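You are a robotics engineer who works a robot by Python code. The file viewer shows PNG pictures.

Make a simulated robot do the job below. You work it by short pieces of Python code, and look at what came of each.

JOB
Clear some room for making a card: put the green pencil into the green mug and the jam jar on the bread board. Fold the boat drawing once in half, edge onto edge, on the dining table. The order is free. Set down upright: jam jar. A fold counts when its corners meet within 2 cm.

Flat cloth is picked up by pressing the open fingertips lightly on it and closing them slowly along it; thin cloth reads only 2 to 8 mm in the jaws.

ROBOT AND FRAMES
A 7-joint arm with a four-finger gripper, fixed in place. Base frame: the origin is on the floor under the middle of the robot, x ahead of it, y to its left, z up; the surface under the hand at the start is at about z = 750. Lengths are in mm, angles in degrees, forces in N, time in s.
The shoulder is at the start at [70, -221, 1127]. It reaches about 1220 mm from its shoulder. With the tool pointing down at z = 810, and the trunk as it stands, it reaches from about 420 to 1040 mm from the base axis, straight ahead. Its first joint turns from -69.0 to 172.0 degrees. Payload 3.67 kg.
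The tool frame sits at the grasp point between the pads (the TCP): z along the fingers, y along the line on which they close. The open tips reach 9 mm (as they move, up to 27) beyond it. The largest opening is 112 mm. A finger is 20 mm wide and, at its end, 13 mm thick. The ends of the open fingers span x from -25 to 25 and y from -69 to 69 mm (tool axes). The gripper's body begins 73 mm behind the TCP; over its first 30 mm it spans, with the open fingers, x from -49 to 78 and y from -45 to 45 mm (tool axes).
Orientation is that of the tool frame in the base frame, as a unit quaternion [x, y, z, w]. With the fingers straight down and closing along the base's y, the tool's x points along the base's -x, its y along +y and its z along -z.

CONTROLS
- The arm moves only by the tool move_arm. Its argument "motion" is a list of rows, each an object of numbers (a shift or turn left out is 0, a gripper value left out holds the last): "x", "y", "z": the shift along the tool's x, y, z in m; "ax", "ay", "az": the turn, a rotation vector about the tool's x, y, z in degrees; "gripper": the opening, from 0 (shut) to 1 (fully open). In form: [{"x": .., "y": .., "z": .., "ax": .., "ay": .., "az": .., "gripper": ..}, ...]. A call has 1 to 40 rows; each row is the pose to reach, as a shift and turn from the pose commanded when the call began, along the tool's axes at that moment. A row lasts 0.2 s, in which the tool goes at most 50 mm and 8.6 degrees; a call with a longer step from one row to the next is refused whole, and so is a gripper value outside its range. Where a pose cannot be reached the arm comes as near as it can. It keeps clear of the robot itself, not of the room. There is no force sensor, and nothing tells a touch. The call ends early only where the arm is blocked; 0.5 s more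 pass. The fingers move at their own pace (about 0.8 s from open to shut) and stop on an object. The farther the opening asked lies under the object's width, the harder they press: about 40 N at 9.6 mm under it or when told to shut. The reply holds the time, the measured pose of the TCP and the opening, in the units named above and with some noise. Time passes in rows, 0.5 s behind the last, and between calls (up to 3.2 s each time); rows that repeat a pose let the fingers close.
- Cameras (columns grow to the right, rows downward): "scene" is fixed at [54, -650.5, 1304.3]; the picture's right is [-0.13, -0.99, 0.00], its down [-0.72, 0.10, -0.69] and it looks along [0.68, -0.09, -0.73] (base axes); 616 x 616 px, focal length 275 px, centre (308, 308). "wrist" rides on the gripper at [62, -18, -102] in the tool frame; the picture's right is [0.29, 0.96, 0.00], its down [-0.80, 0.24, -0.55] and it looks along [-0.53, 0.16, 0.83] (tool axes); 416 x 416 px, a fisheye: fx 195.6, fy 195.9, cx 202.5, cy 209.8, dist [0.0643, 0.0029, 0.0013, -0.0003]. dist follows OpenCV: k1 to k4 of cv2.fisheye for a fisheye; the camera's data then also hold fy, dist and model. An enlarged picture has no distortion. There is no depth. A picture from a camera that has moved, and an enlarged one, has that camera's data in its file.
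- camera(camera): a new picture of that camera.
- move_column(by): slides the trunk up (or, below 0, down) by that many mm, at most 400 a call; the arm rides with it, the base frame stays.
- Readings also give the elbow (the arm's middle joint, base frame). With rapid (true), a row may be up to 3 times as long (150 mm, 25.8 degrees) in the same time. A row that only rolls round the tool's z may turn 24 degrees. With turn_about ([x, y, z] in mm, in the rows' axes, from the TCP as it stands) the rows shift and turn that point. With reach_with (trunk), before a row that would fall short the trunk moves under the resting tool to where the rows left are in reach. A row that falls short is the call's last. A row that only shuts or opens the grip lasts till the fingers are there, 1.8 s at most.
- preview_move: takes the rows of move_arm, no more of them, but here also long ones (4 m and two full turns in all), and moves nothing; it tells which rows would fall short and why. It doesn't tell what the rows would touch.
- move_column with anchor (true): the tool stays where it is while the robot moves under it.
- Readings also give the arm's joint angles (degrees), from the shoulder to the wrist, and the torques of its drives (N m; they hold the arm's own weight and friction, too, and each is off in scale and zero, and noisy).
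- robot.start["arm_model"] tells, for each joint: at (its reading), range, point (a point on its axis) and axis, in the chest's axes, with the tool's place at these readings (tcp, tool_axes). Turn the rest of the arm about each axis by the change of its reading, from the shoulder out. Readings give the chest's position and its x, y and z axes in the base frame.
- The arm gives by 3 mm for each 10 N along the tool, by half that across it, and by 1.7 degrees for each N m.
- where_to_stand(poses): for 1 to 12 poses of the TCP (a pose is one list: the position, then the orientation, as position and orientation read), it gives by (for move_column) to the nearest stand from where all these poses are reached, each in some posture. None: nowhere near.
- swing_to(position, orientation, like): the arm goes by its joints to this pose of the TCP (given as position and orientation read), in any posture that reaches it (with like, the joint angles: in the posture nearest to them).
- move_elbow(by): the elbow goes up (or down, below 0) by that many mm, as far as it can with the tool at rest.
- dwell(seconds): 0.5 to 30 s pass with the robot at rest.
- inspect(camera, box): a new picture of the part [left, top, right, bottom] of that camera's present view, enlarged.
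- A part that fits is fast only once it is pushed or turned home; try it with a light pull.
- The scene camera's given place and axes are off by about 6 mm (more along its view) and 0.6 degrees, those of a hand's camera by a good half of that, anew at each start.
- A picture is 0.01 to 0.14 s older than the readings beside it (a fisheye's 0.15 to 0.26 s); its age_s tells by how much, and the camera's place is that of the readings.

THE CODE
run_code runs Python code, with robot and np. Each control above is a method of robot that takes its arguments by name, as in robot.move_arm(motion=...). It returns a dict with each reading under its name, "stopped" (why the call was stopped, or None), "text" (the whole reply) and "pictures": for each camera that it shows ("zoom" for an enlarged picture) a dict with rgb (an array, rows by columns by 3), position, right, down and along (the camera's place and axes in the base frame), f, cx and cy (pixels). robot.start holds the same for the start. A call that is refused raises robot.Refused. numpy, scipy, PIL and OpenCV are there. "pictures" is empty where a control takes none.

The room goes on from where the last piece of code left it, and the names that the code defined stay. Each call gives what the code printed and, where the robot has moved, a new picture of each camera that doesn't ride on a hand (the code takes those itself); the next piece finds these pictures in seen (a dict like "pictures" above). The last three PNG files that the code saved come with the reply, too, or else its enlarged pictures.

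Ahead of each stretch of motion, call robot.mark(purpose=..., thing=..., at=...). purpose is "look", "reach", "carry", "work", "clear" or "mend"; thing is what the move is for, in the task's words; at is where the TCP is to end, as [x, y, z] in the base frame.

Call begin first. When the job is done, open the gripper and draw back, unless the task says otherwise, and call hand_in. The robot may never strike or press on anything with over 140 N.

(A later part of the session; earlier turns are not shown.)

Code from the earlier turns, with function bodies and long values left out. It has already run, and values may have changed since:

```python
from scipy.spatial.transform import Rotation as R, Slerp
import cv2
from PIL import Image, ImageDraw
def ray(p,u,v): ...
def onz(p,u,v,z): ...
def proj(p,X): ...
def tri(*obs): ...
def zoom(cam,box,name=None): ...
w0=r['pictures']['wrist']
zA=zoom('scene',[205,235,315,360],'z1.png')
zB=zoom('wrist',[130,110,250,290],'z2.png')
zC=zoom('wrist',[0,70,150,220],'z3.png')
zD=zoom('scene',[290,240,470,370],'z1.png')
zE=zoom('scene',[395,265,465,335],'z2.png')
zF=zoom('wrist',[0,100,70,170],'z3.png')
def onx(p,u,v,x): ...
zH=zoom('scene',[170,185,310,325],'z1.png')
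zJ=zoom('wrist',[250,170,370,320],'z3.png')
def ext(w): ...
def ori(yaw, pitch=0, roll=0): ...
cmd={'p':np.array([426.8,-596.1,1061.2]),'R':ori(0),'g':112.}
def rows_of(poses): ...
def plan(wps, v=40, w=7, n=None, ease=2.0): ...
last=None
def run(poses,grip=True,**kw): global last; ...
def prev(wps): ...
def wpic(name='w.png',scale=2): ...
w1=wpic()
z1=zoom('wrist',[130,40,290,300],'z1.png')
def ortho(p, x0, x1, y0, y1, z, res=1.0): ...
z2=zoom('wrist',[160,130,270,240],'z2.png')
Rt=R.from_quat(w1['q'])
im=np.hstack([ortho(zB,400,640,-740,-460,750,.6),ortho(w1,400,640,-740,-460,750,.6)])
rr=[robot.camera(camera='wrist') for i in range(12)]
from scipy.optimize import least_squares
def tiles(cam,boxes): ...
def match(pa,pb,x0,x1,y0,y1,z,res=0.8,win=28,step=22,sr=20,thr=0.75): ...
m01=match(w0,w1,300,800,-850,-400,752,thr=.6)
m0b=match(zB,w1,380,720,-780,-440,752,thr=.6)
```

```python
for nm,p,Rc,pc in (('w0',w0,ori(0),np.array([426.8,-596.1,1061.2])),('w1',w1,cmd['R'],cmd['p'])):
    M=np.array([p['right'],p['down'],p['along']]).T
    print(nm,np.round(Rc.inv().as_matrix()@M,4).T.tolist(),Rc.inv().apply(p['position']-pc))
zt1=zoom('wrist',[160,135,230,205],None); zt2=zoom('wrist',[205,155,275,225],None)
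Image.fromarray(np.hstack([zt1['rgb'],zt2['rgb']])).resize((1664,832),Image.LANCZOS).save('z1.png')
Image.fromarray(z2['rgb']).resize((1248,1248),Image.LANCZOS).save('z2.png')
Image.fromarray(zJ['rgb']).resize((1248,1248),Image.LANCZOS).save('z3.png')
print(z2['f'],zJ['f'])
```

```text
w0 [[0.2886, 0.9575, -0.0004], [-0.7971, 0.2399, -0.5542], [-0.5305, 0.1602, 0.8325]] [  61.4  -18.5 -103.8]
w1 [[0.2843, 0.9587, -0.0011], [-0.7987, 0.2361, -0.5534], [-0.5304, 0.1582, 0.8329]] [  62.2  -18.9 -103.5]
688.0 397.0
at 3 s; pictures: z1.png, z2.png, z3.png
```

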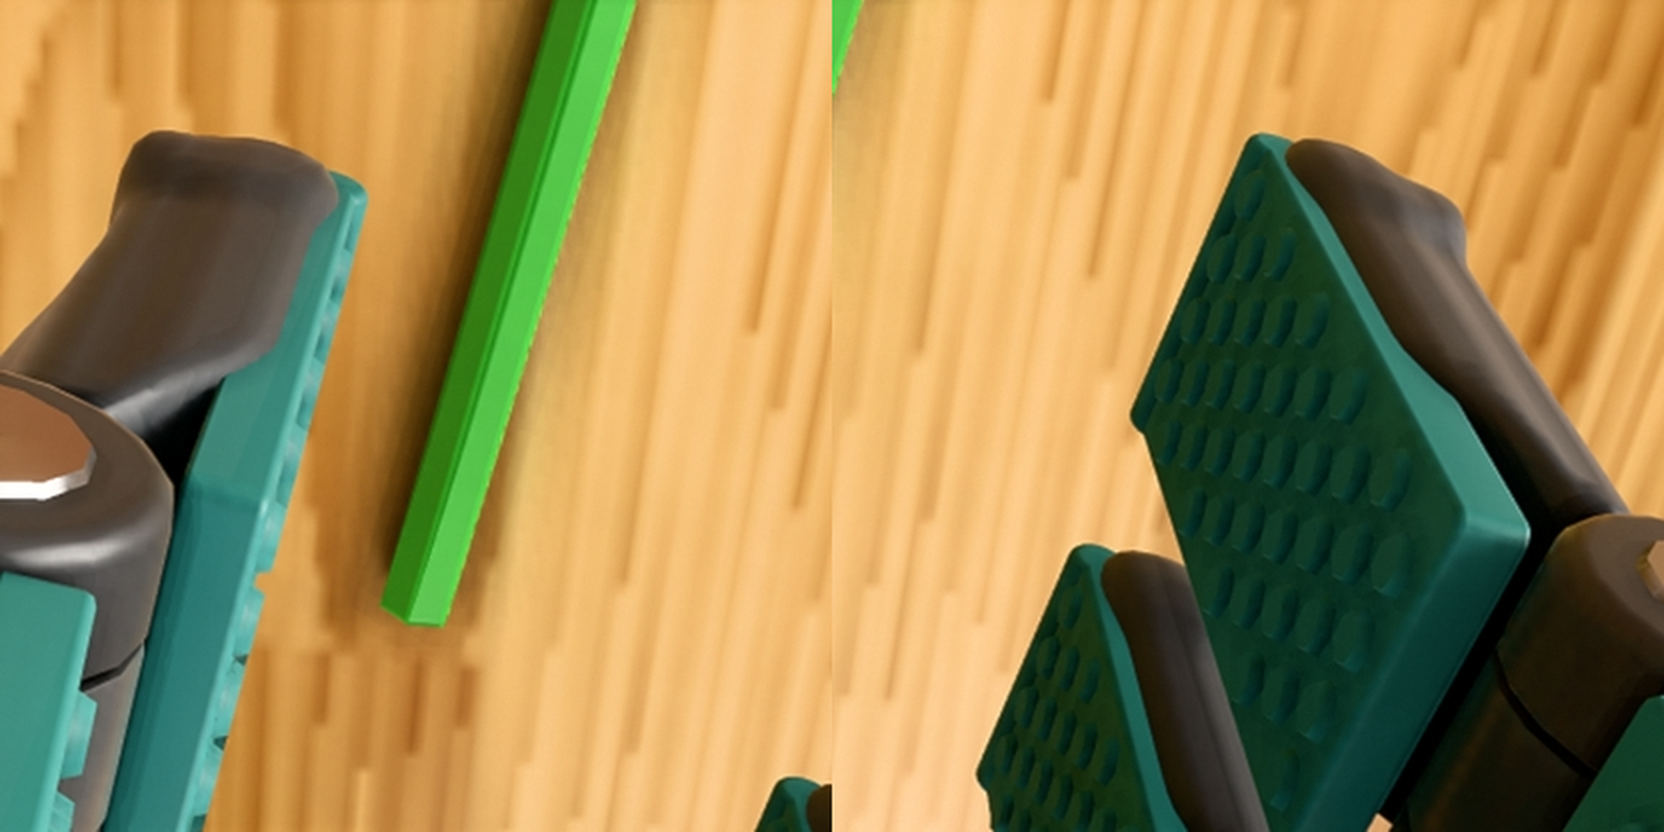

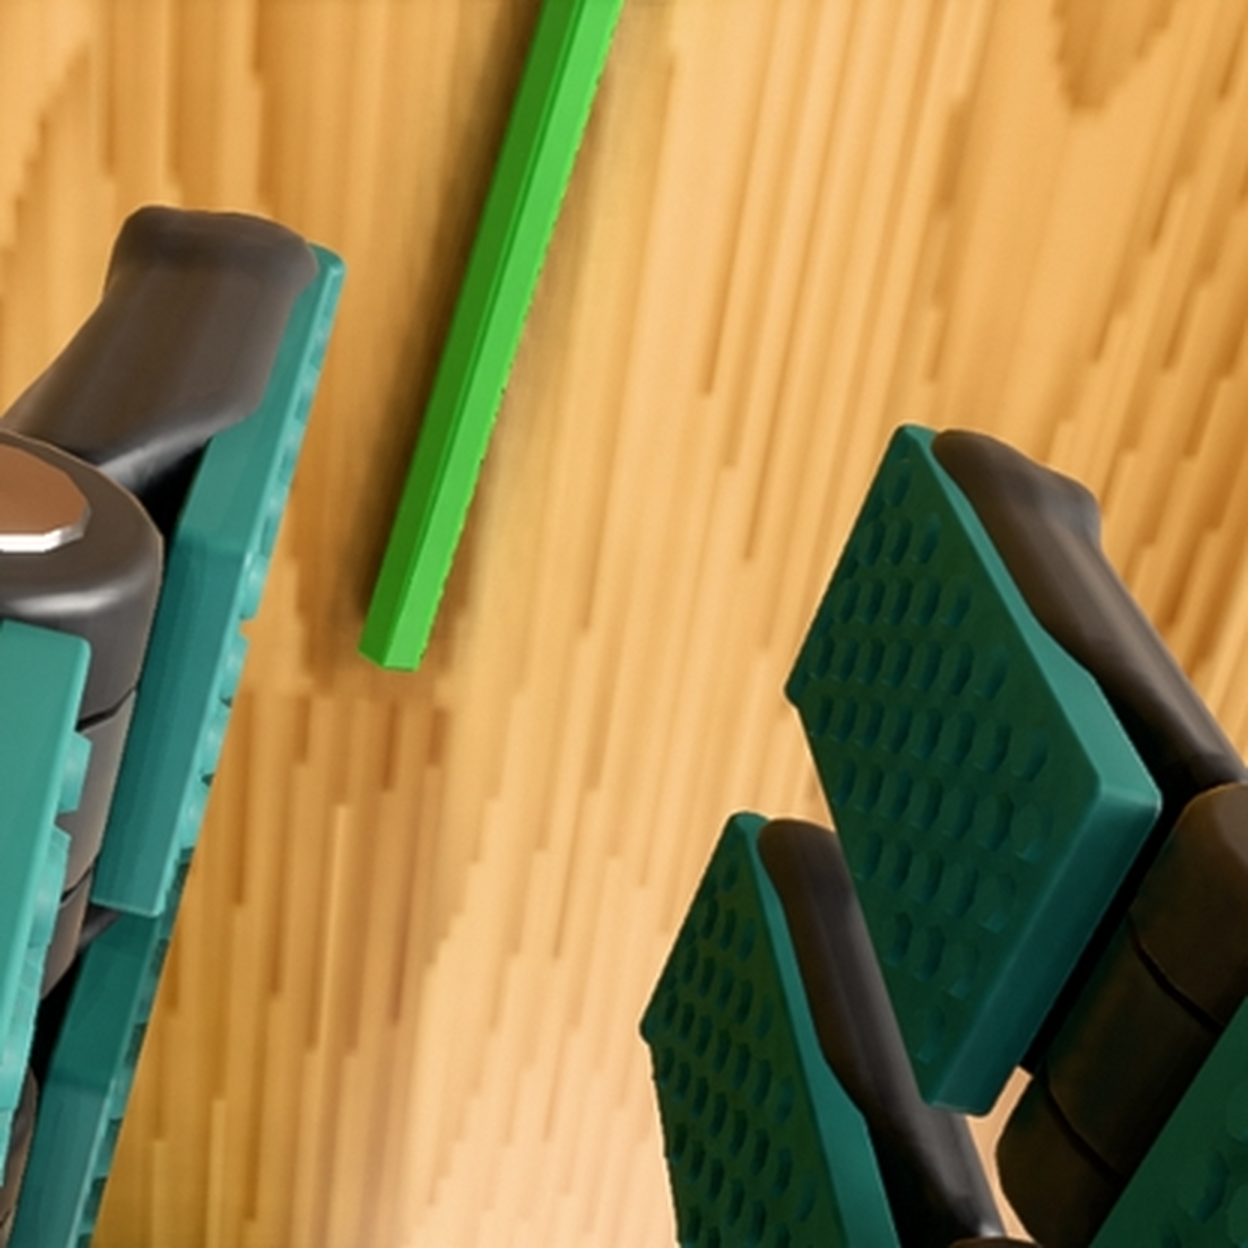

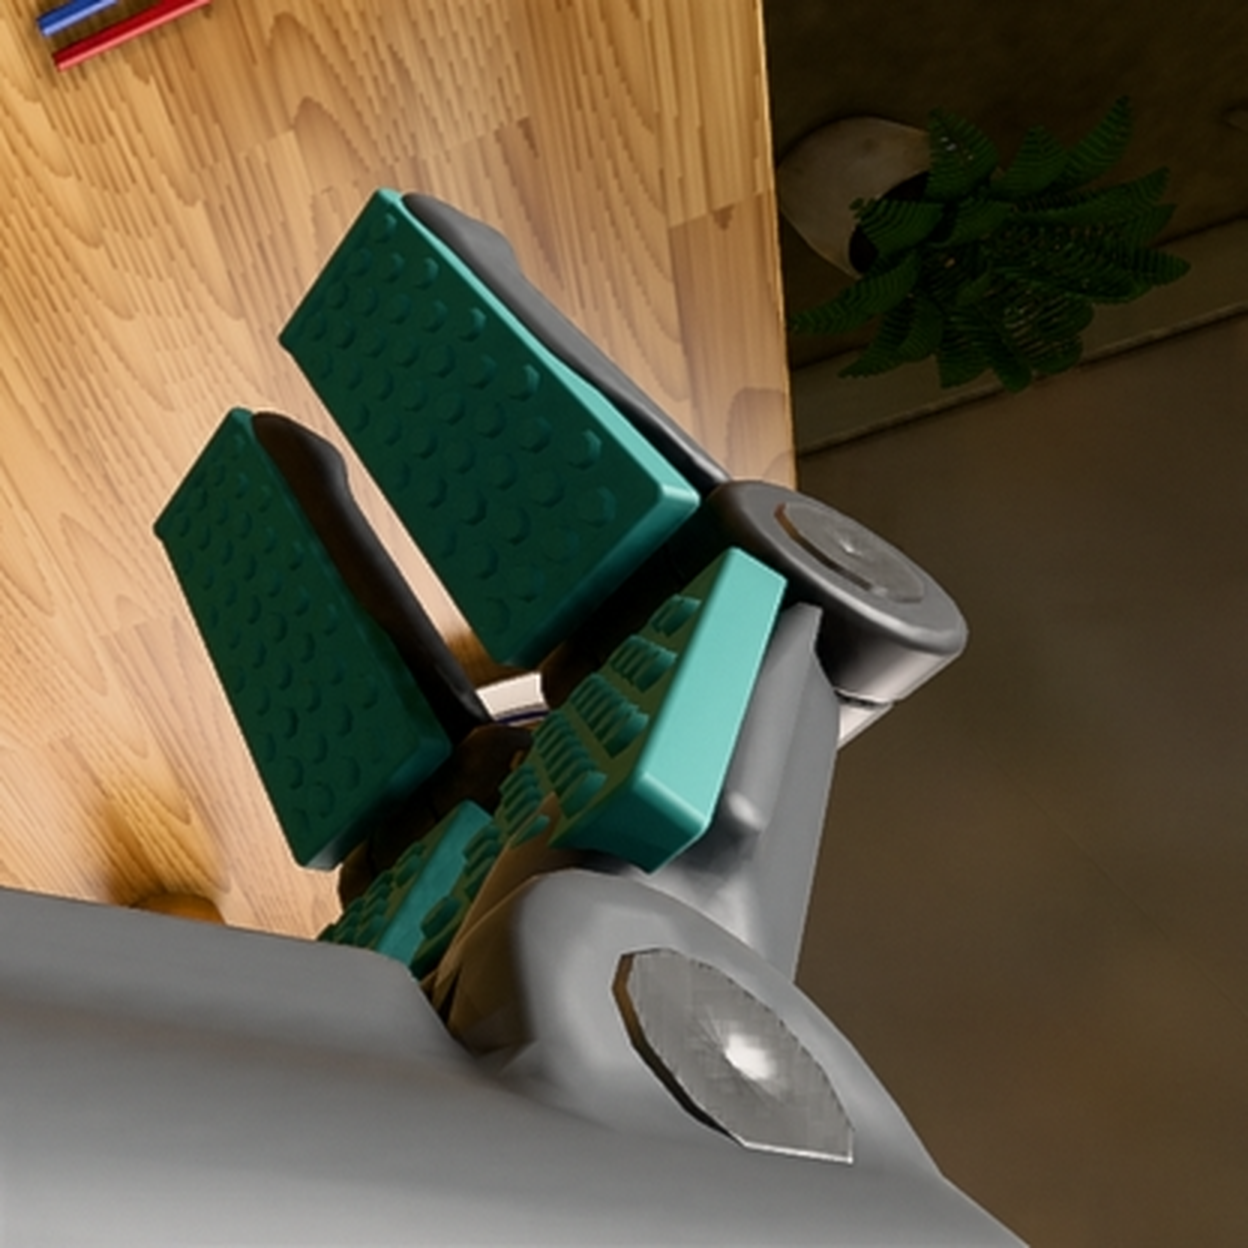

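```python
Mt=np.array([[0.2886, 0.9575, -0.0004], [-0.7971, 0.2399, -0.5542], [-0.5305, 0.1602, 0.8325]])
obs=[(z2,36,1,25,(900,426)),(z2,36,1,5,(784,692)),(z2,36,1,-5,(733,813)),(z2,36,1,-25,(639,1030)),(z2,36,-1,25,(346,258)),
     (zJ,112,1,25,(381,188)),(zJ,112,1,5,(277,340)),(zJ,112,1,-5,(232,408)),(zJ,112,1,-25,(153,527))]
def res(x,show=False):
    c=x[:3];M=R.from_rotvec(np.radians(x[3:6])).apply(Mt);out=[]
    for p,w,s,xx,uv in obs:
        X=np.array([np.sign(xx)*(abs(xx)+(x[7] if abs(xx)>10 else -x[7])),s*(w/2+x[6]),ext(w)+(x[8] if w>100 else 0)]);d=M@(X-c)
        out+=list((np.array([p['cx']+p['f']*d[0]/d[2],p['cy']+p['f']*d[1]/d[2]])-np.array(uv)/3)/1.0)
    return np.r_[out,(c-[61.7,-18.4,-103.2])/3,x[3:6]/.35,x[6]/1.5,x[7]/.5,x[8]/.7]
s=least_squares(res,np.r_[62,-18,-102,np.zeros(6)])
np.set_printoptions(precision=2)
print(s.x,np.sqrt(np.diag(np.linalg.inv(s.jac.T@s.jac))));print(s.fun)
np.set_printoptions(precision=1)
print('pencil end',onz(z2,393/3,655/3,757),'mid',onz(z2,583/3,0,757),'tip',onz(w1,243,32.5,757))
```

```text
[ 61.76 -20.93 -98.65   0.03  -0.01   0.1    0.08  -0.07  -0.36] [0.66 0.77 0.84 0.32 0.3  0.18 0.15 0.1  0.39]
[ 0.17 -0.81  0.38  0.13 -0.1   0.53  0.45 -0.08 -0.01 -0.06 -1.06 -0.09
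  0.02 -0.04 -0.13  0.16 -0.29  0.52  0.02 -0.84  1.52  0.09 -0.04  0.28
  0.06 -0.13 -0.52]
pencil end [ 574.5 -577.1  757. ] mid [ 520.1 -615.6  757. ] tip [ 442.7 -670.   757. ]
at 3 s; pictures: none, as the robot has not moved
```

```python
DC=np.array([0.05,-2.5,4.5])
def fixw(p):
    if p.get('fixed'): return p
    Mw=np.array([p['right'],p['down'],p['along']]).T
    Rt=Mw@Mt
    p['position']=np.array(p['position'])+Rt@DC; p['fixed']=True; p['Rt']=Rt
    return p
for p in (w0,w1,zB,zC,zF,z1,z2): fixw(p)
def wpic(name='w.png',scale=2):
    p=fixw(robot.camera(camera='wrist')['pictures']['wrist'])
    if name: Image.fromarray(p['rgb']).resize((416*scale,416*scale),Image.LANCZOS).save(name)
    return p
def wz(box,name=None,scale=2):
    p=fixw(zoom('wrist',box))
    if name: Image.fromarray(p['rgb']).resize((416*scale,416*scale),Image.LANCZOS).save(name)
    return p
yw=35.2
G=np.array([549.8,-597.5,777.0])
robot.mark(purpose='reach',thing='green pencil',at=G.tolist())
ps=plan([(G,ori(yw),28)],v=22)
ps+= [(G,ori(yw),20),(G,ori(yw),0)]
run(ps)
w2=wpic()
zs=zoom('scene',[220,250,320,360],'z1.png')
```

```text
t 5.3 pos [550.6, -598.4, 777.6] err [ 0.8 -0.9  0.6] [ 0.1 -0.1 -0. ] open 7.5 stopped None
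  q [137.3, 27.0, -27.7, 111.6, 3.8, -19.4, -76.8] tau [36.24, -22.1, -1.21, -8.47, 0.36, 0.22, -0.19] elbow [401.0, -477.0, 1438.5]
at 5 s; pictures: scene, w.png, z1.png
```

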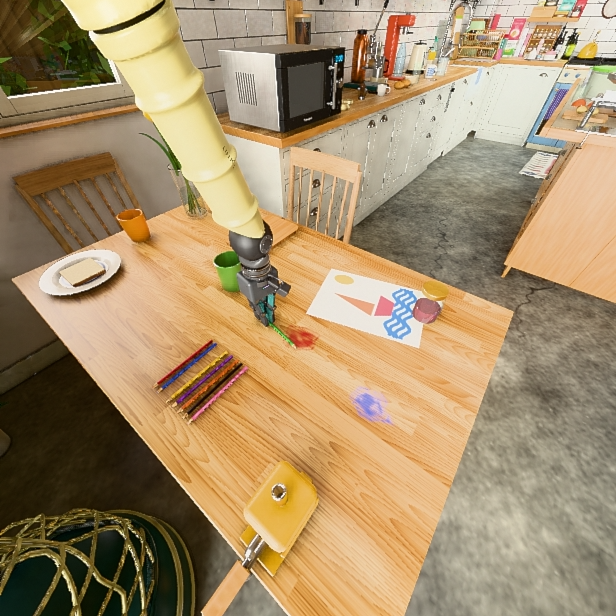

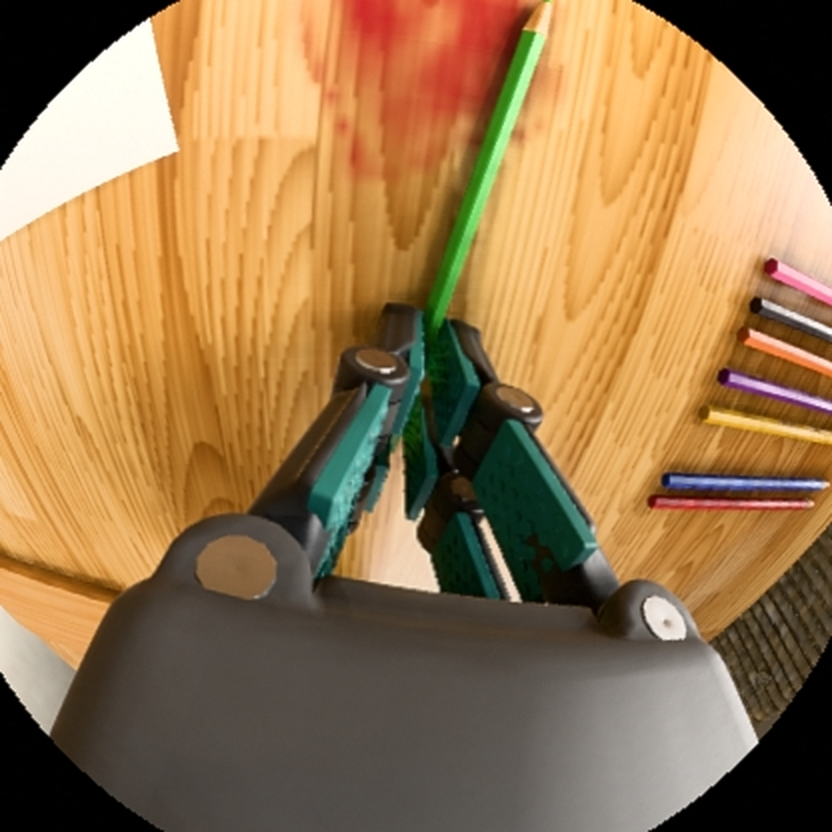

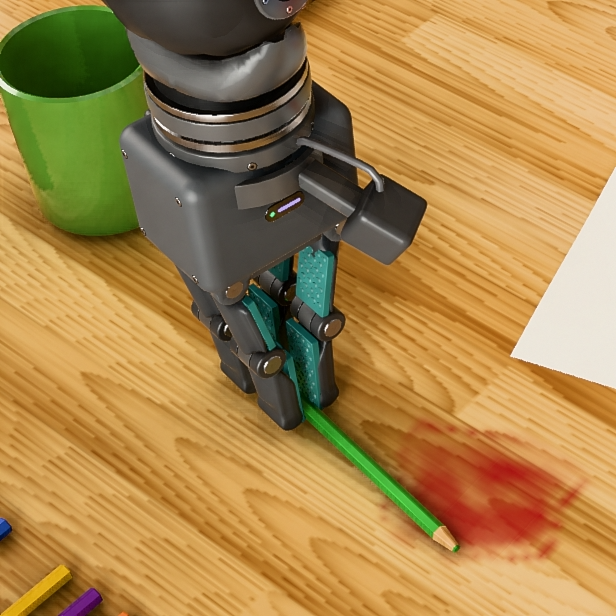

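```python
# pixel centres sit at +0.5: make ortho use that
_o=ortho
def ortho(p,*a,**k):
    q=dict(p);q['cx']=p['cx']-.5;q['cy']=p['cy']-.5
    return _o(q,*a,**k)
pairs=[]
zs2=zoom('scene',[280,300,480,500]); zs3=zoom('scene',[340,260,520,440])
def smatch(ps_,pw,box,sr=22,thr=.7,res=.8):
    out=[]
    for Xa,Xb,s,H in match(pw,ps_,*box,750,res=res,sr=sr,thr=thr):
        out.append((Xa,ps_,proj(ps_,Xb),s,Xb-Xa))
    return out
for a,b,box in ((zA,zB,(400,850,-780,-400)),(zs2,w0,(150,520,-1050,-550)),(zs3,zC,(200,600,-1200,-750)),(zA,w1,(400,850,-780,-400))):
    m=smatch(a,b,box);pairs+=m;print(len(m),np.median([x[4] for x in m],axis=0) if m else '')
for X,p,uv in (((556.5+1.4,-707.5-2.0,750),zD,(55,339)),(onz(zF,259,62,750),zD,(442,455))):
    for k in range(10): pairs.append((np.array(X),p,np.array(uv,float),1,None))
def scam(p,x):
    q=dict(p);Rr=R.from_rotvec(np.radians(x[3:6]));q['position']=np.array(p['position'])+x[:3]
    for k in('right','down','along'): q[k]=Rr.apply(p[k])
    return q
def res(x):
    o=[(onz(scam(p,x),uv[0],uv[1],750)-X)[:2] for X,p,uv,s,_ in pairs]
    return np.r_[np.concatenate(o)/2,x[:3]/6,x[3:]/.6]
s=least_squares(res,np.zeros(6),loss='soft_l1');SX=s.x
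np.set_printoptions(precision=2);print(SX,np.median(np.abs(s.fun))*2);np.set_printoptions(precision=1)
def fs(p): return scam(p,SX)
print('mug rim',tri((fs(zA),150,119),(zB,245,336)))
for n,(u,v) in dict(l=(79,135),r=(222,103),f=(157,79),n=(140,160)).items(): print(n,onz(fs(zA),u,v,848))
print('base front',onz(fs(zA),172,281,750))
for n,(u,v) in dict(a=(55,339),b=(143,184),c=(442,455)).items(): print(n,onz(fs(zD),u,v,750))
print(onz(zF,188,289,750),onz(zF,259,62,750),onz(zB,103,141,750),onz(z1,77,97,750),onz(w2,178/2,150/2,750))
print('lid',tri((fs(zD),497,251),(zC,106,292)))
```

```text
160 [-2.6 -4.8  0. ]
160 [-6.3 -2.9  0. ]
149 [-8.3 -3.7  0. ]
95 [-3.3 -4.9  0. ]
[ 7.63 -2.23 -1.8   0.09  0.13  0.64] 0.23548237373753977
mug rim (array([ 692.4, -510.3,  848.4]), [0.5, 0.5])
l [ 683.5 -472.3  848. ]
r [ 703.4 -548.6  848. ]
f [ 731.1 -510.8  848. ]
n [ 657.3 -507.1  848. ]
base front [ 667.2 -503.8  750. ]
a [ 555.  -707.2  750. ]
b [ 737.5 -811.1  750. ]
c [ 411.6 -966.5  750. ]
[  592.  -1067.3   750. ] [ 411.3 -966.3  750. ] [ 556.6 -707.5  750. ] [ 556.7 -708.2  750. ] [ 558.  -706.6  750. ]
lid (array([  502.6, -1010.7,   856.4]), [1.3, 1.3])
at 5 s; pictures: 040_zoom.png, 041_zoom.png
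```

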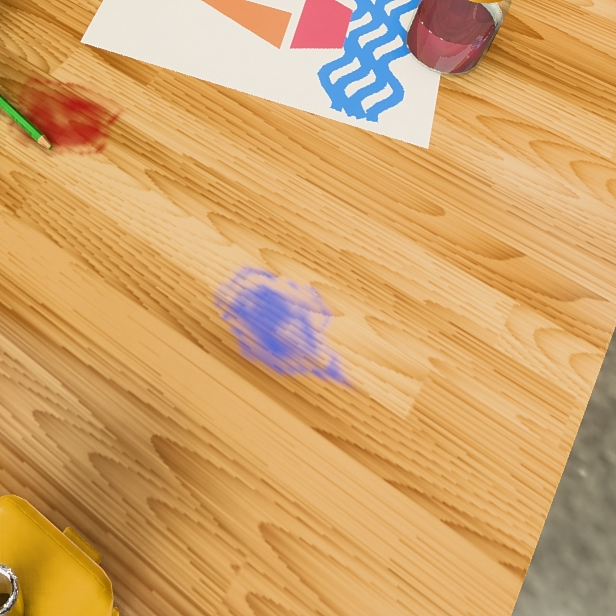

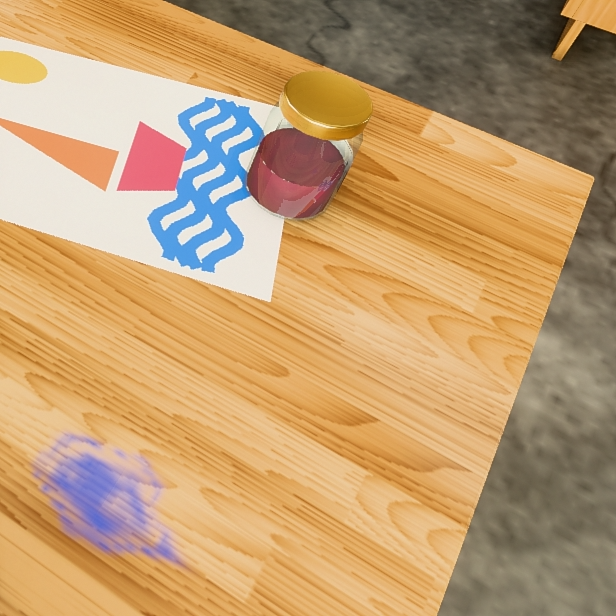

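```python
d=np.array([np.cos(np.radians(yw)),np.sin(np.radians(yw)),0])
MUG=np.array([694,-510,0.])
TIP=np.array([129,0,23.3])
Ri=ori(yw,75)
over=MUG-2*d+[0,0,878]-Ri.apply(TIP)
ins=MUG-12*d+[0,0,765]-Ri.apply(TIP)
print(over,ins)
robot.mark(purpose='carry',thing='green pencil',at=ins.tolist())
ps=plan([((551,-597,815),ori(yw,2),0),((600,-562,950),ori(yw,36),0),(over+[-30,-21,2],ori(yw,66),0),(over,Ri,0)],v=40,w=7)
for p,Rr,g in ps: 
    t=p+Rr.apply(TIP); print(t,round(np.linalg.norm((t-MUG)[:2])),end=' | ')
print()
run(ps)
w3=wpic()
zs=zoom('scene',[160,170,310,320],'z1.png')
```

```text
[ 701.3 -504.9 1008.6] [ 693.1 -510.6  895.6]
[ 444.6 -671.7  762.1] 297 | [ 446.3 -670.8  787.1] 295 | [ 453.8 -665.7  804.2] 286 | [ 466.5 -656.3  819.8] 270 | [ 483.2 -644.   833.7] 250 | [ 502.6 -630.1  845.4] 226 | [ 523.3 -616.   854.4] 201 | [ 545.3 -602.3  862.6] 175 | [ 570.  -588.1  872. ] 147 | [ 597.  -572.9  880. ] 116 | [ 626.1 -556.   884. ] 82 | [ 657.3 -536.3  882.1] 45 | [ 683.4 -517.7  879.3] 13 | [ 692.4 -511.2  878. ] 2 | 
t 9.3 pos [701.1, -503.7, 1008.6] err [-0.2  1.2 -0. ] [ 0.4 -0.1 -0. ] open 7.5 stopped None
  q [166.3, 56.8, -21.6, 113.0, 70.2, -35.0, -149.0] tau [24.78, -39.22, 12.83, -6.86, 0.68, -1.17, -0.07] elbow [167.4, -662.8, 1383.1]
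at 9 s; pictures: scene, w.png, z1.png
```

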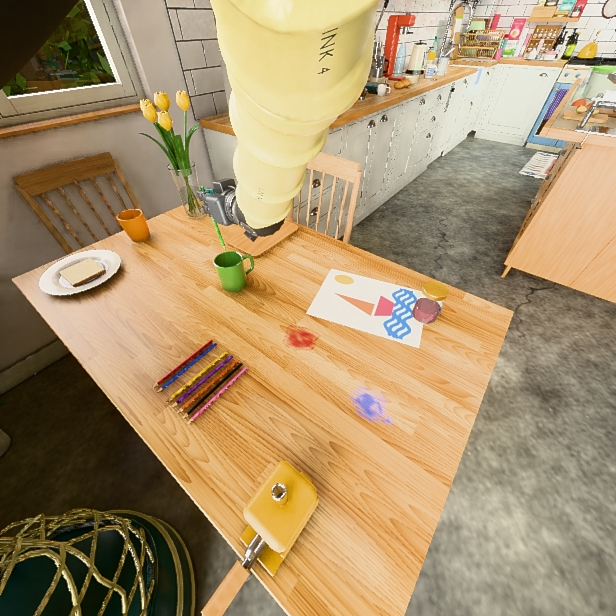

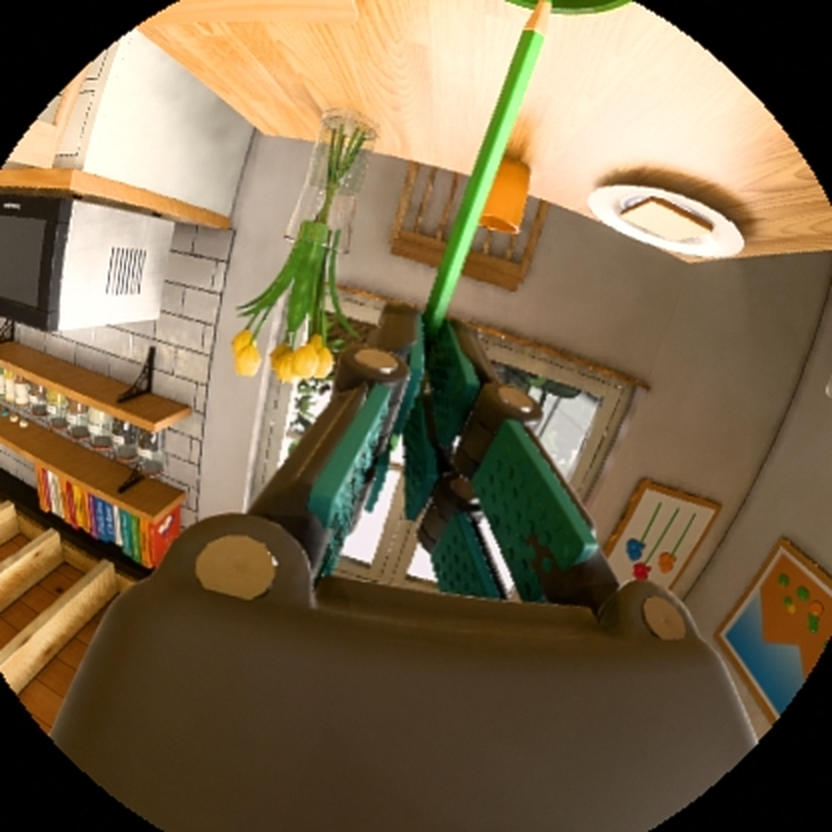

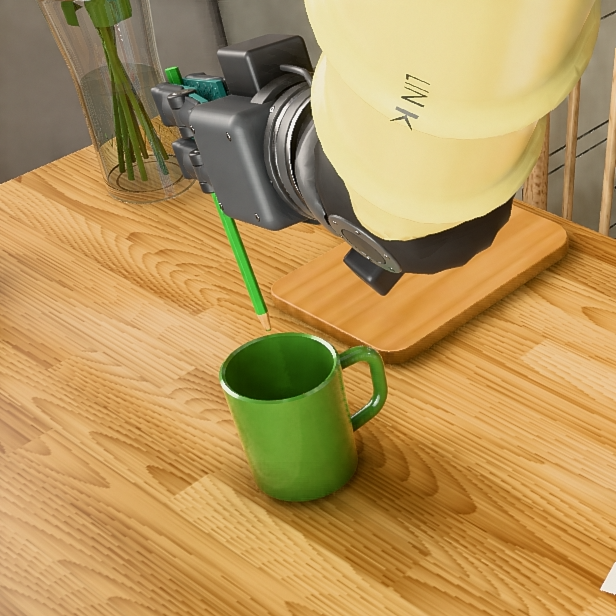

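```python
print(proj(fs(zs),over+Ri.apply(TIP)), tri((fs(zs),269,330),(w3,274,1)))
robot.mark(purpose='carry',thing='green pencil',at=ins.tolist())
ps=plan([(ins,Ri,0)],v=28)
run(ps)
w4=wpic()
zs=zoom('scene',[160,170,310,320],'z1.png')
```

```text
[271.3 328.8] (array([ 694.9, -508.2,  877.1]), [1.5, 1.5])
t 11.2 pos [693.0, -511.0, 895.9] err [-0.1 -0.4  0.3] [ 0.2 -0.  -0.3] open 7.5 stopped None
  q [156.4, 67.1, -16.3, 110.3, 68.3, -33.4, -157.5] tau [24.91, -38.14, 14.62, -4.05, 0.58, -1.32, -0.1] elbow [177.8, -707.2, 1289.6]
at 11 s; pictures: scene, w.png, z1.png
```

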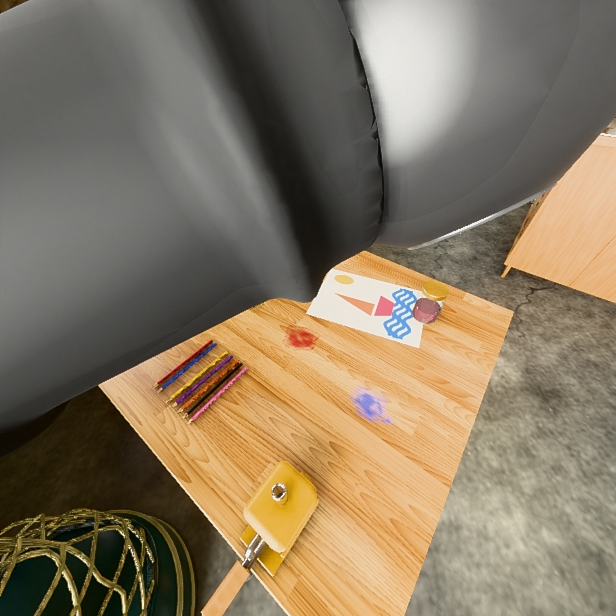

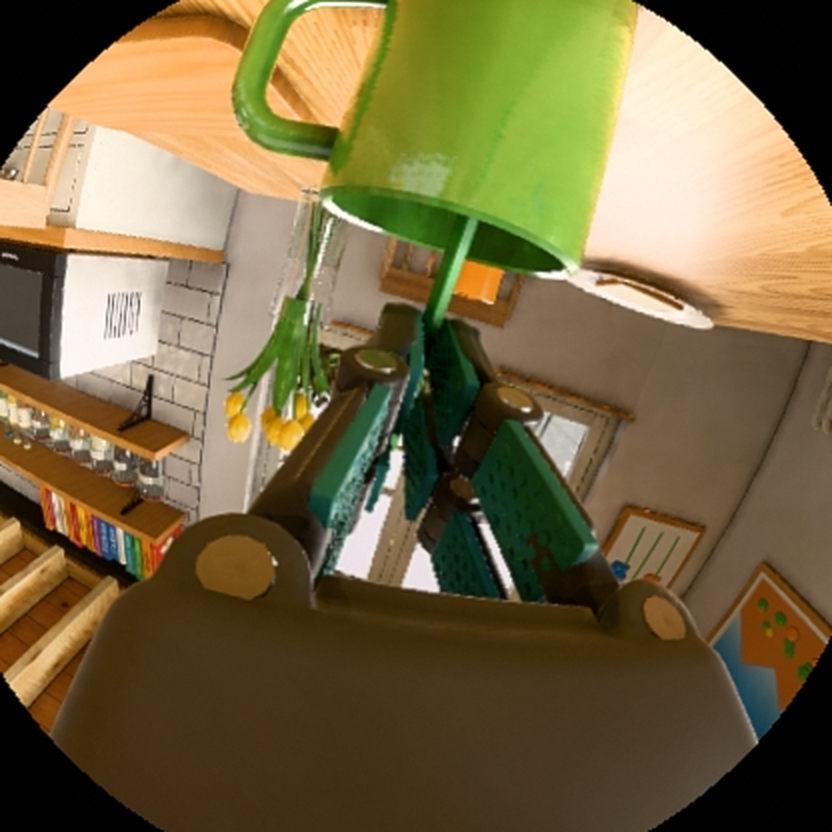

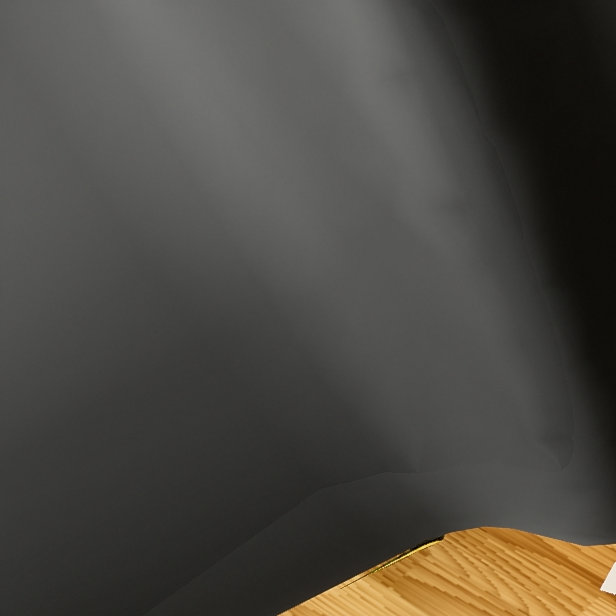

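```python
E=fs(zE)
for z in (850,856):
    pts=np.array([onz(E,u,v,z) for u,v in ((245,188),(262,157),(322,137),(400,152),(455,190),(474,230),(452,268),(390,284),(315,268),(265,230))])
    A=np.c_[2*pts[:,:2],np.ones(len(pts))];c=np.linalg.lstsq(A,(pts[:,:2]**2).sum(1),rcond=None)[0];print(z,c[:2],np.sqrt(c[2]+c[0]**2+c[1]**2))
for z in (752,):
    pts=np.array([onz(E,u,v,z) for u,v in ((147,425),(160,463),(200,500),(247,518),(295,522),(340,505),(365,478))])
    A=np.c_[2*pts[:,:2],np.ones(len(pts))];c=np.linalg.lstsq(A,(pts[:,:2]**2).sum(1),rcond=None)[0];print(z,c[:2],np.sqrt(c[2]+c[0]**2+c[1]**2))
def circ(dr,p,c,r,z,col,sc=1):
    dr.line([tuple(proj(p,[c[0]+r*np.cos(a),c[1]+r*np.sin(a),z])*sc) for a in np.linspace(0,2*np.pi,60)],fill=col)
ims=[]
for p,sc in ((E,1),(zF,616/416)):
    im=Image.fromarray(p['rgb']).resize((616,616));dr=ImageDraw.Draw(im)
    for r_,z,col in ((36,856,'blue'),(36,842,'blue'),(40,825,'lime'),(40,757,'lime')): circ(dr,p,(503,-1011),r_,z,col,sc)
    ims.append(np.array(im))
Image.fromarray(np.hstack(ims)).save('z1.png')
Image.fromarray(ortho(fs(zH),750,1150,-800,-400,765,.5)).save('z2.png')
```

```text
850 [  509.1 -1018. ] 29.764932575781877
856 [  503.2 -1013.1] 29.370260306165804
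752 [  510.2 -1019.8] 31.8720591051428
at 11 s; pictures: z1.png, z2.png
```

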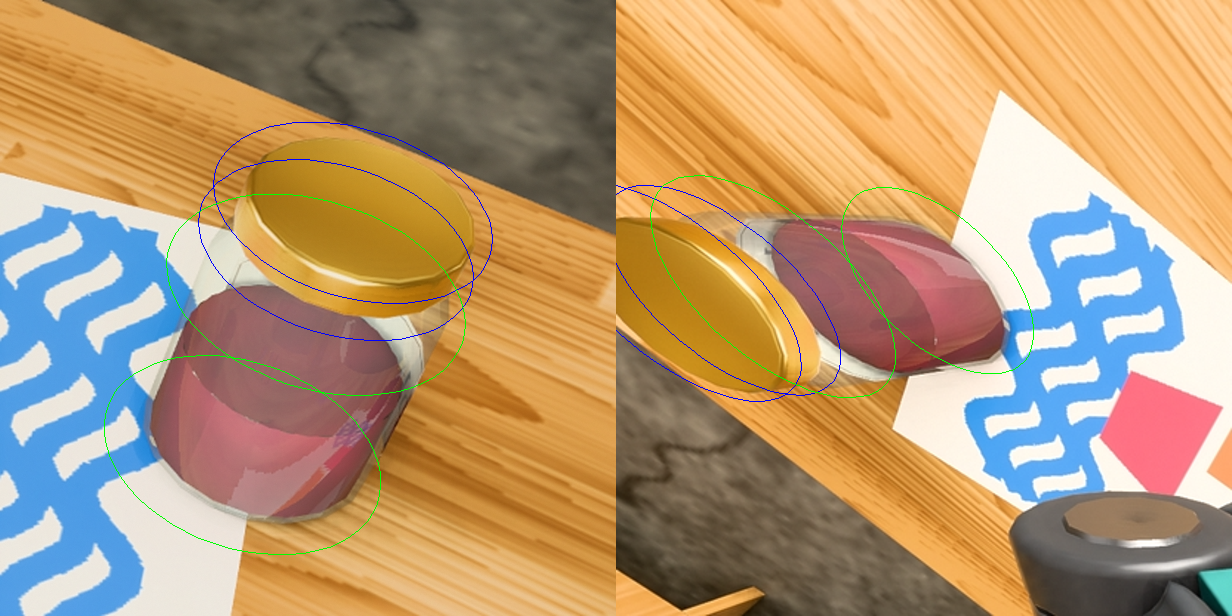

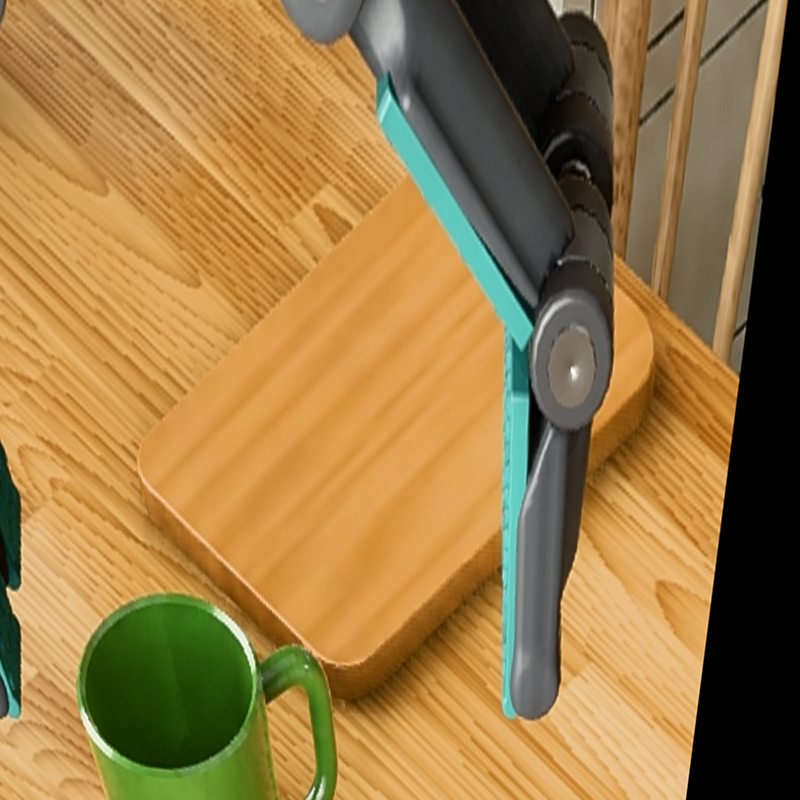

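```python
AM=robot.start['arm_model']
def fk(q,chest=None):
    chest=np.array(chest if chest is not None else last['chest position'])
    Rr=R.identity();t=np.zeros(3);pts=[];axs=[]
    for i in range(7):
        p=Rr.apply(AM['point'][i])+t;a=Rr.apply(AM['axis'][i]);a/=np.linalg.norm(a)
        pts.append(p+chest);axs.append(a)
        Ri_=R.from_rotvec(a*np.radians(q[i]-AM['at'][i]))
        t=Ri_.apply(t-p)+p;Rr=Ri_*Rr
    return Rr.apply(AM['tcp'])+t+chest,Rr*R.from_matrix(np.array(AM['tool_axes']).T),np.array(pts),np.array(axs)
def jac(q):
    p,Rr,pts,axs=fk(q);return np.vstack([np.cross(axs,p-pts).T/1000,axs.T])
def simik(q,poses):
    q=np.array(q,float);out=[]
    for p,Rr,g in poses:
        for k in range(6):
            P,Q,pts,axs=fk(q);e=np.r_[(p-P)/1000,(Rr*Q.inv()).as_rotvec()]
            J=jac(q);q=q+np.degrees(J.T@np.linalg.solve(J@J.T+1e-5*np.eye(6),e))
        out.append((q.copy(),fk(q)[2]))
    return out
def segd(X,a,b):
    t=np.clip((X-a)@(b-a)/((b-a)@(b-a)),0,1);return np.linalg.norm(X-a-t*(b-a))
print(fk(last['joint angles'])[0],fk(last['joint angles'])[2][3],last['chest position'])
sv=dict(cmd);cmd.update(p=G,R=ori(yw))
ps=plan([((551,-597,815),ori(yw,2),0),((600,-562,950),ori(yw,36),0),(over+[-30,-21,2],ori(yw,66),0),(over,Ri,0)],v=40,w=7);cmd.update(sv)
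o=simik([137.3, 27.0, -27.7, 111.6, 3.8, -19.4, -76.8],ps);print(o[-1][0],o[-1][1][3])
JAR=np.array([510,-1019,0.])
wps=[(ins-22*d+[0,0,55],ori(yw,68),45),((630,-640,1000),ori(25,38),60),((530,-920,975),ori(5,5),95),(JAR+[0,6,925],ori(0,0),100)]
ps=plan(wps,v=42,w=7)
CAM=np.array([61,-653,1302.])
for (q,pts),(p,_,_) in zip(simik(last['joint angles'],ps),ps): print(p,q,pts[3],round(min(segd(CAM,pts[1],pts[3]),segd(CAM,pts[3],pts[5]))))
r=robot.preview_move(motion=rows_of(ps));print(r['text'])
```

```text
[ 693.1 -511.4  898. ] [ 179.4 -705.6 1289.6] [0.1, -1.7, 1126.5]
[ 195.8   79.6  -30.9  113.    10.1  -16.4 -101.2] [  79.7 -737.5 1208.2]
[ 690.3 -511.8  905.4] [ 157.9   65.4  -17.9  110.9   68.4  -33.2 -156.6] [ 179.8 -700.2 1304.5] 108
[ 681.7 -517.3  934.5] [ 162.    59.8  -22.6  112.5   68.2  -33.5 -152.5] [ 179.2 -678.9 1354.1] 111
[ 669.3 -531.1  960.3] [ 164.4   51.8  -27.   113.8   67.3  -33.4 -146. ] [ 184.2 -641.4 1415.5] 147
[ 659.6 -551.5  976.1] [ 164.4   44.5  -30.3  113.7   65.8  -33.7 -139.1] [ 196.4 -600.4 1463. ] 193
[ 650.5 -577.6  988.5] [ 162.9   37.7  -33.5  112.5   63.1  -35.3 -131.7] [ 216.1 -556.6 1499.4] 239
[ 641.3 -607.   996.7] [ 160.5   31.9  -36.9  110.6   60.1  -37.4 -124.8] [ 241.3 -515.6 1522.4] 279
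[ 630.9 -637.5 1000. ] [ 157.4   27.2  -40.2  108.3   57.1  -39.5 -118.9] [ 269.7 -481.  1533.1] 310
[ 616.5 -675.1  999.4] [ 154.    24.6  -44.1  105.3   54.4  -42.6 -113.2] [ 296.1 -461.7 1531. ] 328
[ 601.6 -713.3  997.7] [ 150.8   23.4  -47.6  102.    52.   -45.6 -108.5] [ 319.1 -453.5 1522.2] 338
[ 586.8 -751.5  995.2] [ 147.6   23.1  -50.8   98.3   49.7  -48.4 -104.5] [ 340.1 -452.4 1508.9] 343
[ 572.4 -789.8  992. ] [ 144.2   23.5  -53.7   94.3   47.6  -51.1 -100.8] [ 359.5 -456.7 1491.7] 345
[ 558.5 -828.3  988.1] [140.7  24.4 -56.3  89.8  45.7 -53.7 -97.2] [ 377.4 -465.3 1470.8] 346
[ 545.5 -866.9  983.3] [137.   25.9 -58.6  84.8  43.8 -56.4 -93.5] [ 394.  -477.4 1445.9] 344
[ 533.8 -905.8  977.4] [132.8  27.7 -60.6  79.1  42.1 -59.3 -89.4] [ 409.1 -492.5 1416.4] 342
[ 524.  -944.3  967.4] [129.1  30.8 -61.7  72.9  40.9 -62.1 -86.1] [ 414.7 -516.3 1385. ] 334
[ 516.3 -979.4  947.8] [125.4  34.6 -61.6  66.6  40.4 -64.3 -83.3] [ 414.2 -544.1 1350.2] 323
[  511.5 -1004.6   930.7] [122.2  37.5 -61.   61.4  40.1 -66.  -81.1] [ 411.7 -564.8 1321.5] 315
[  510. -1013.   925.] [121.1  38.6 -60.8  59.5  40.  -66.6 -80.2] [ 410.3 -571.8 1311.3] 312
every row is in reach
at 11 s; pictures: scene
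```

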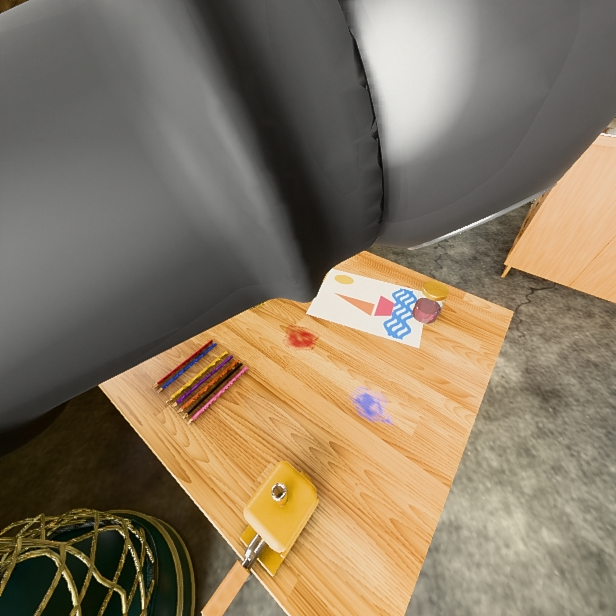

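```python
robot.mark(purpose='clear',thing='green pencil',at=ins.tolist())
run([(ins,Ri,20),(ins,Ri,45)])
robot.mark(purpose='reach',thing='jam jar',at=[510,-1019,826])
run(plan(wps,v=42,w=7))
w5=wpic()
zs=zoom('scene',[180,200,310,330],'z1.png')
```

```text
t 12.1 pos [694.3, -510.0, 896.3] err [1.2 0.6 0.7] [ 0.3 -0.   0. ] open 44.7 stopped None
  q [156.2, 67.2, -16.1, 110.2, 68.3, -33.3, -157.4] tau [25.19, -38.1, 13.99, -3.54, 0.65, -1.32, -0.13] elbow [180.6, -704.9, 1290.2]
t 16.2 pos [508.4, -1020.8, 919.6] err [-1.6 -7.8 -5.4] [ 0.6 -0.3  0.2] open 99.1 stopped None
  q [123.4, 36.4, -61.7, 63.2, 39.6, -65.1, -80.9] tau [33.84, -26.41, -10.73, -16.36, 0.4, -0.22, -0.03] elbow [412.4, -555.8, 1332.7]
at 16 s; pictures: scene, w.png, z1.png
```

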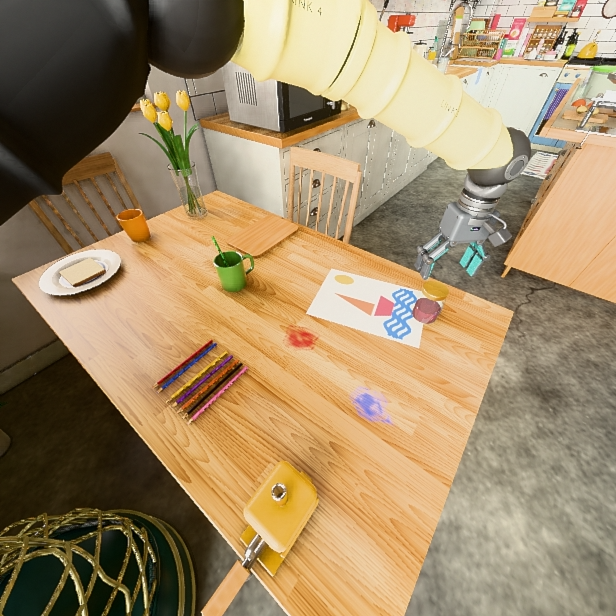

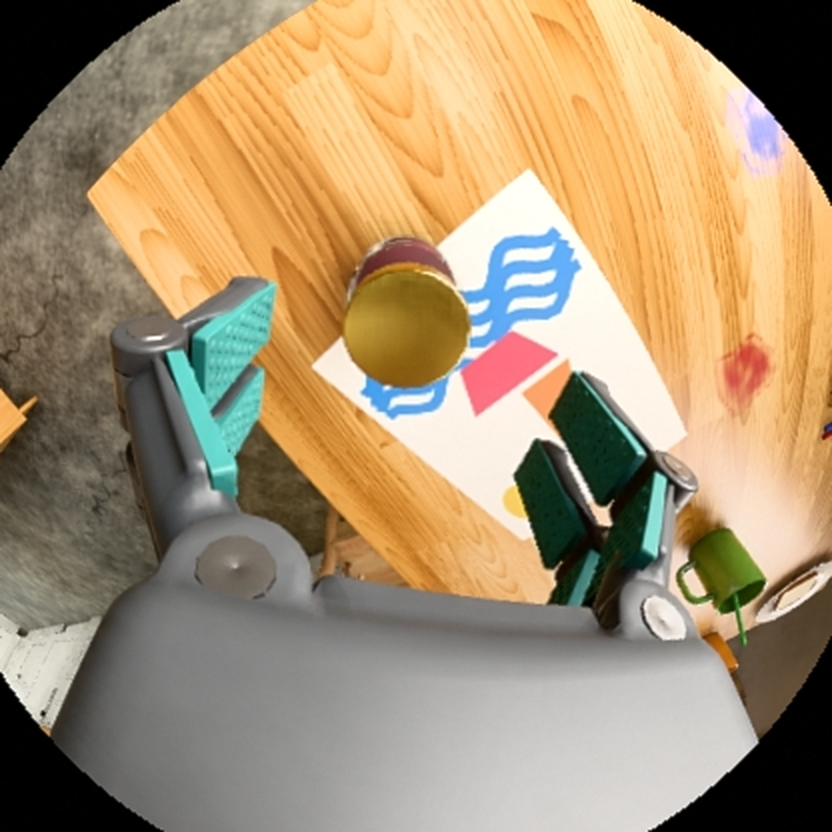

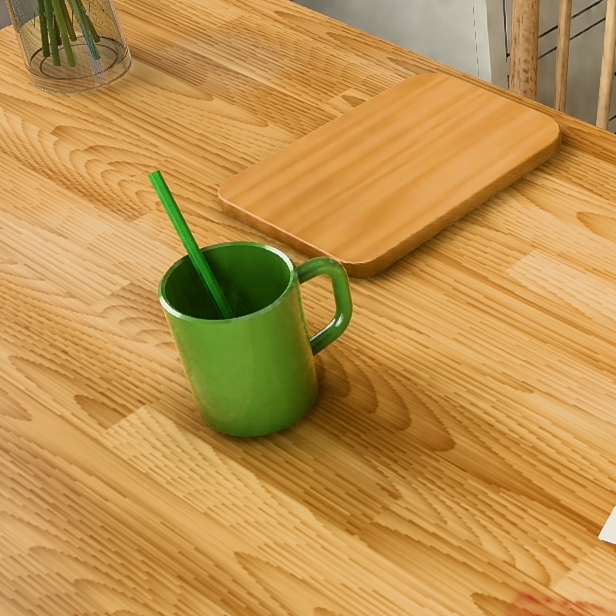

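```python
print(last['text'])
CT=np.array([61.75,-20.9,-98.7])
def tcp_of(p): return p['position']-p['Rt']@CT
print(tcp_of(w5),cmd['p'])
zs_board=fs(zs)
w6=wpic(None);print(tcp_of(w6))
zj=wz([140,80,290,230],'z1.png')
for n,(u,v) in dict(C=(529,169),D=(312,367),A=(688,436)).items(): print(n,onz(w5,u/2,v/2,750))
Image.fromarray(ortho(zs_board,750,1150,-800,-400,762,.5)).save('z2.png')
```

```text
time: 16.2
position: [508.4, -1020.8, 919.6]
orientation: [-0.002, 1.0, 0.005, 0.003]
opening: 99.1
joint angles: [123.4, 36.4, -61.7, 63.2, 39.6, -65.1, -80.9]
joint torques: [33.84, -26.41, -10.73, -16.36, 0.4, -0.22, -0.03]
elbow: [412.4, -555.8, 1332.7]
joints allow a turn about the tool's z of: [260.0, -130.0]
trunk travel left (down, up): [-575.0, 265.0]
chest position: [-0.1, -26.2, 1131.3]
chest axes: [[1.0, 0.0, -0.0003], [0.0, 0.9997, 0.0236], [0.0003, -0.0236, 0.9997]]
[  509.3 -1020.5   920.1] [  510. -1013.   925.]
[  509.3 -1020.5   920.1]
C [ 411.7 -967.5  750. ]
D [  593.4 -1070.5   750. ]
A [ 557.7 -708.3  750. ]
at 16 s; pictures: z1.png, z2.png
```

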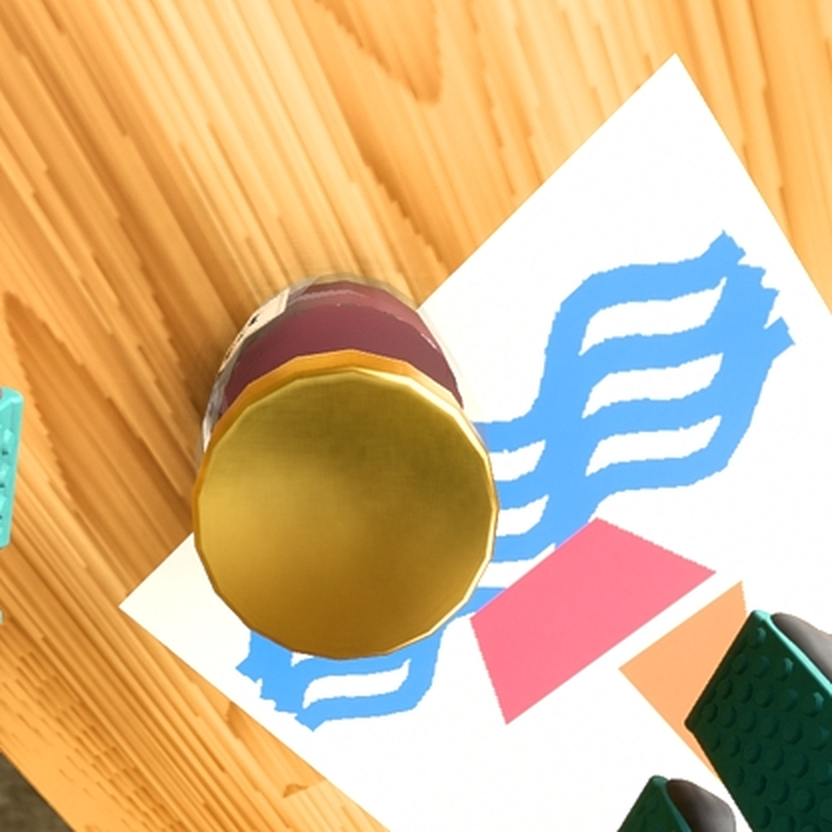

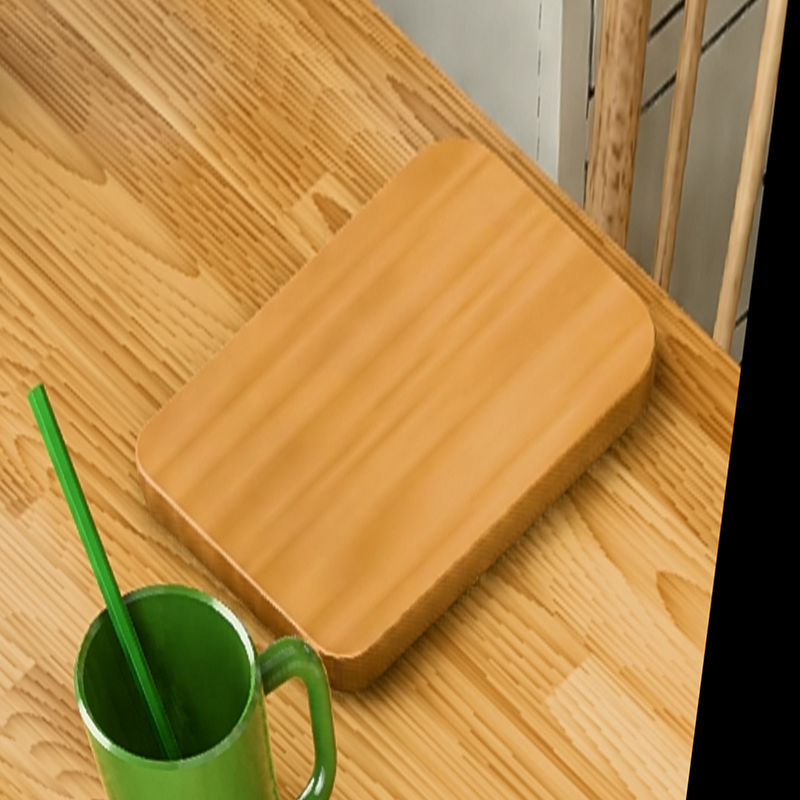

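```python
def cfit(p,uvs,z,sc=1):
    pts=np.array([onz(p,u/sc,v/sc,z) for u,v in uvs])
    A=np.c_[2*pts[:,:2],np.ones(len(pts))];c=np.linalg.lstsq(A,(pts[:,:2]**2).sum(1),rcond=None)[0];return c[:2],round(float(np.sqrt(c[2]+c[0]**2+c[1]**2)),1)
for z in (845,849,853):
    print(z,cfit(zj,((195,520),(212,440),(270,385),(350,367),(430,392),(485,460),(496,530),(470,600),(410,648),(335,659),(255,632),(210,580)),z,2),cfit(E,((245,188),(262,157),(322,137),(400,152),(455,190),(474,230),(452,268),(390,284),(315,268),(265,230)),z))
Image.fromarray(ortho(w5,380,780,-1100,-680,750,.5)).save('z2.png')
```

```text
845 (array([  511.5, -1020.1]), 30.4) (array([  514.1, -1022. ]), 30.1)
849 (array([  510.1, -1020.6]), 29.7) (array([  510.1, -1018.8]), 29.8)
853 (array([  508.6, -1021.1]), 29.0) (array([  506.1, -1015.6]), 29.6)
at 16 s; pictures: z2.png
```

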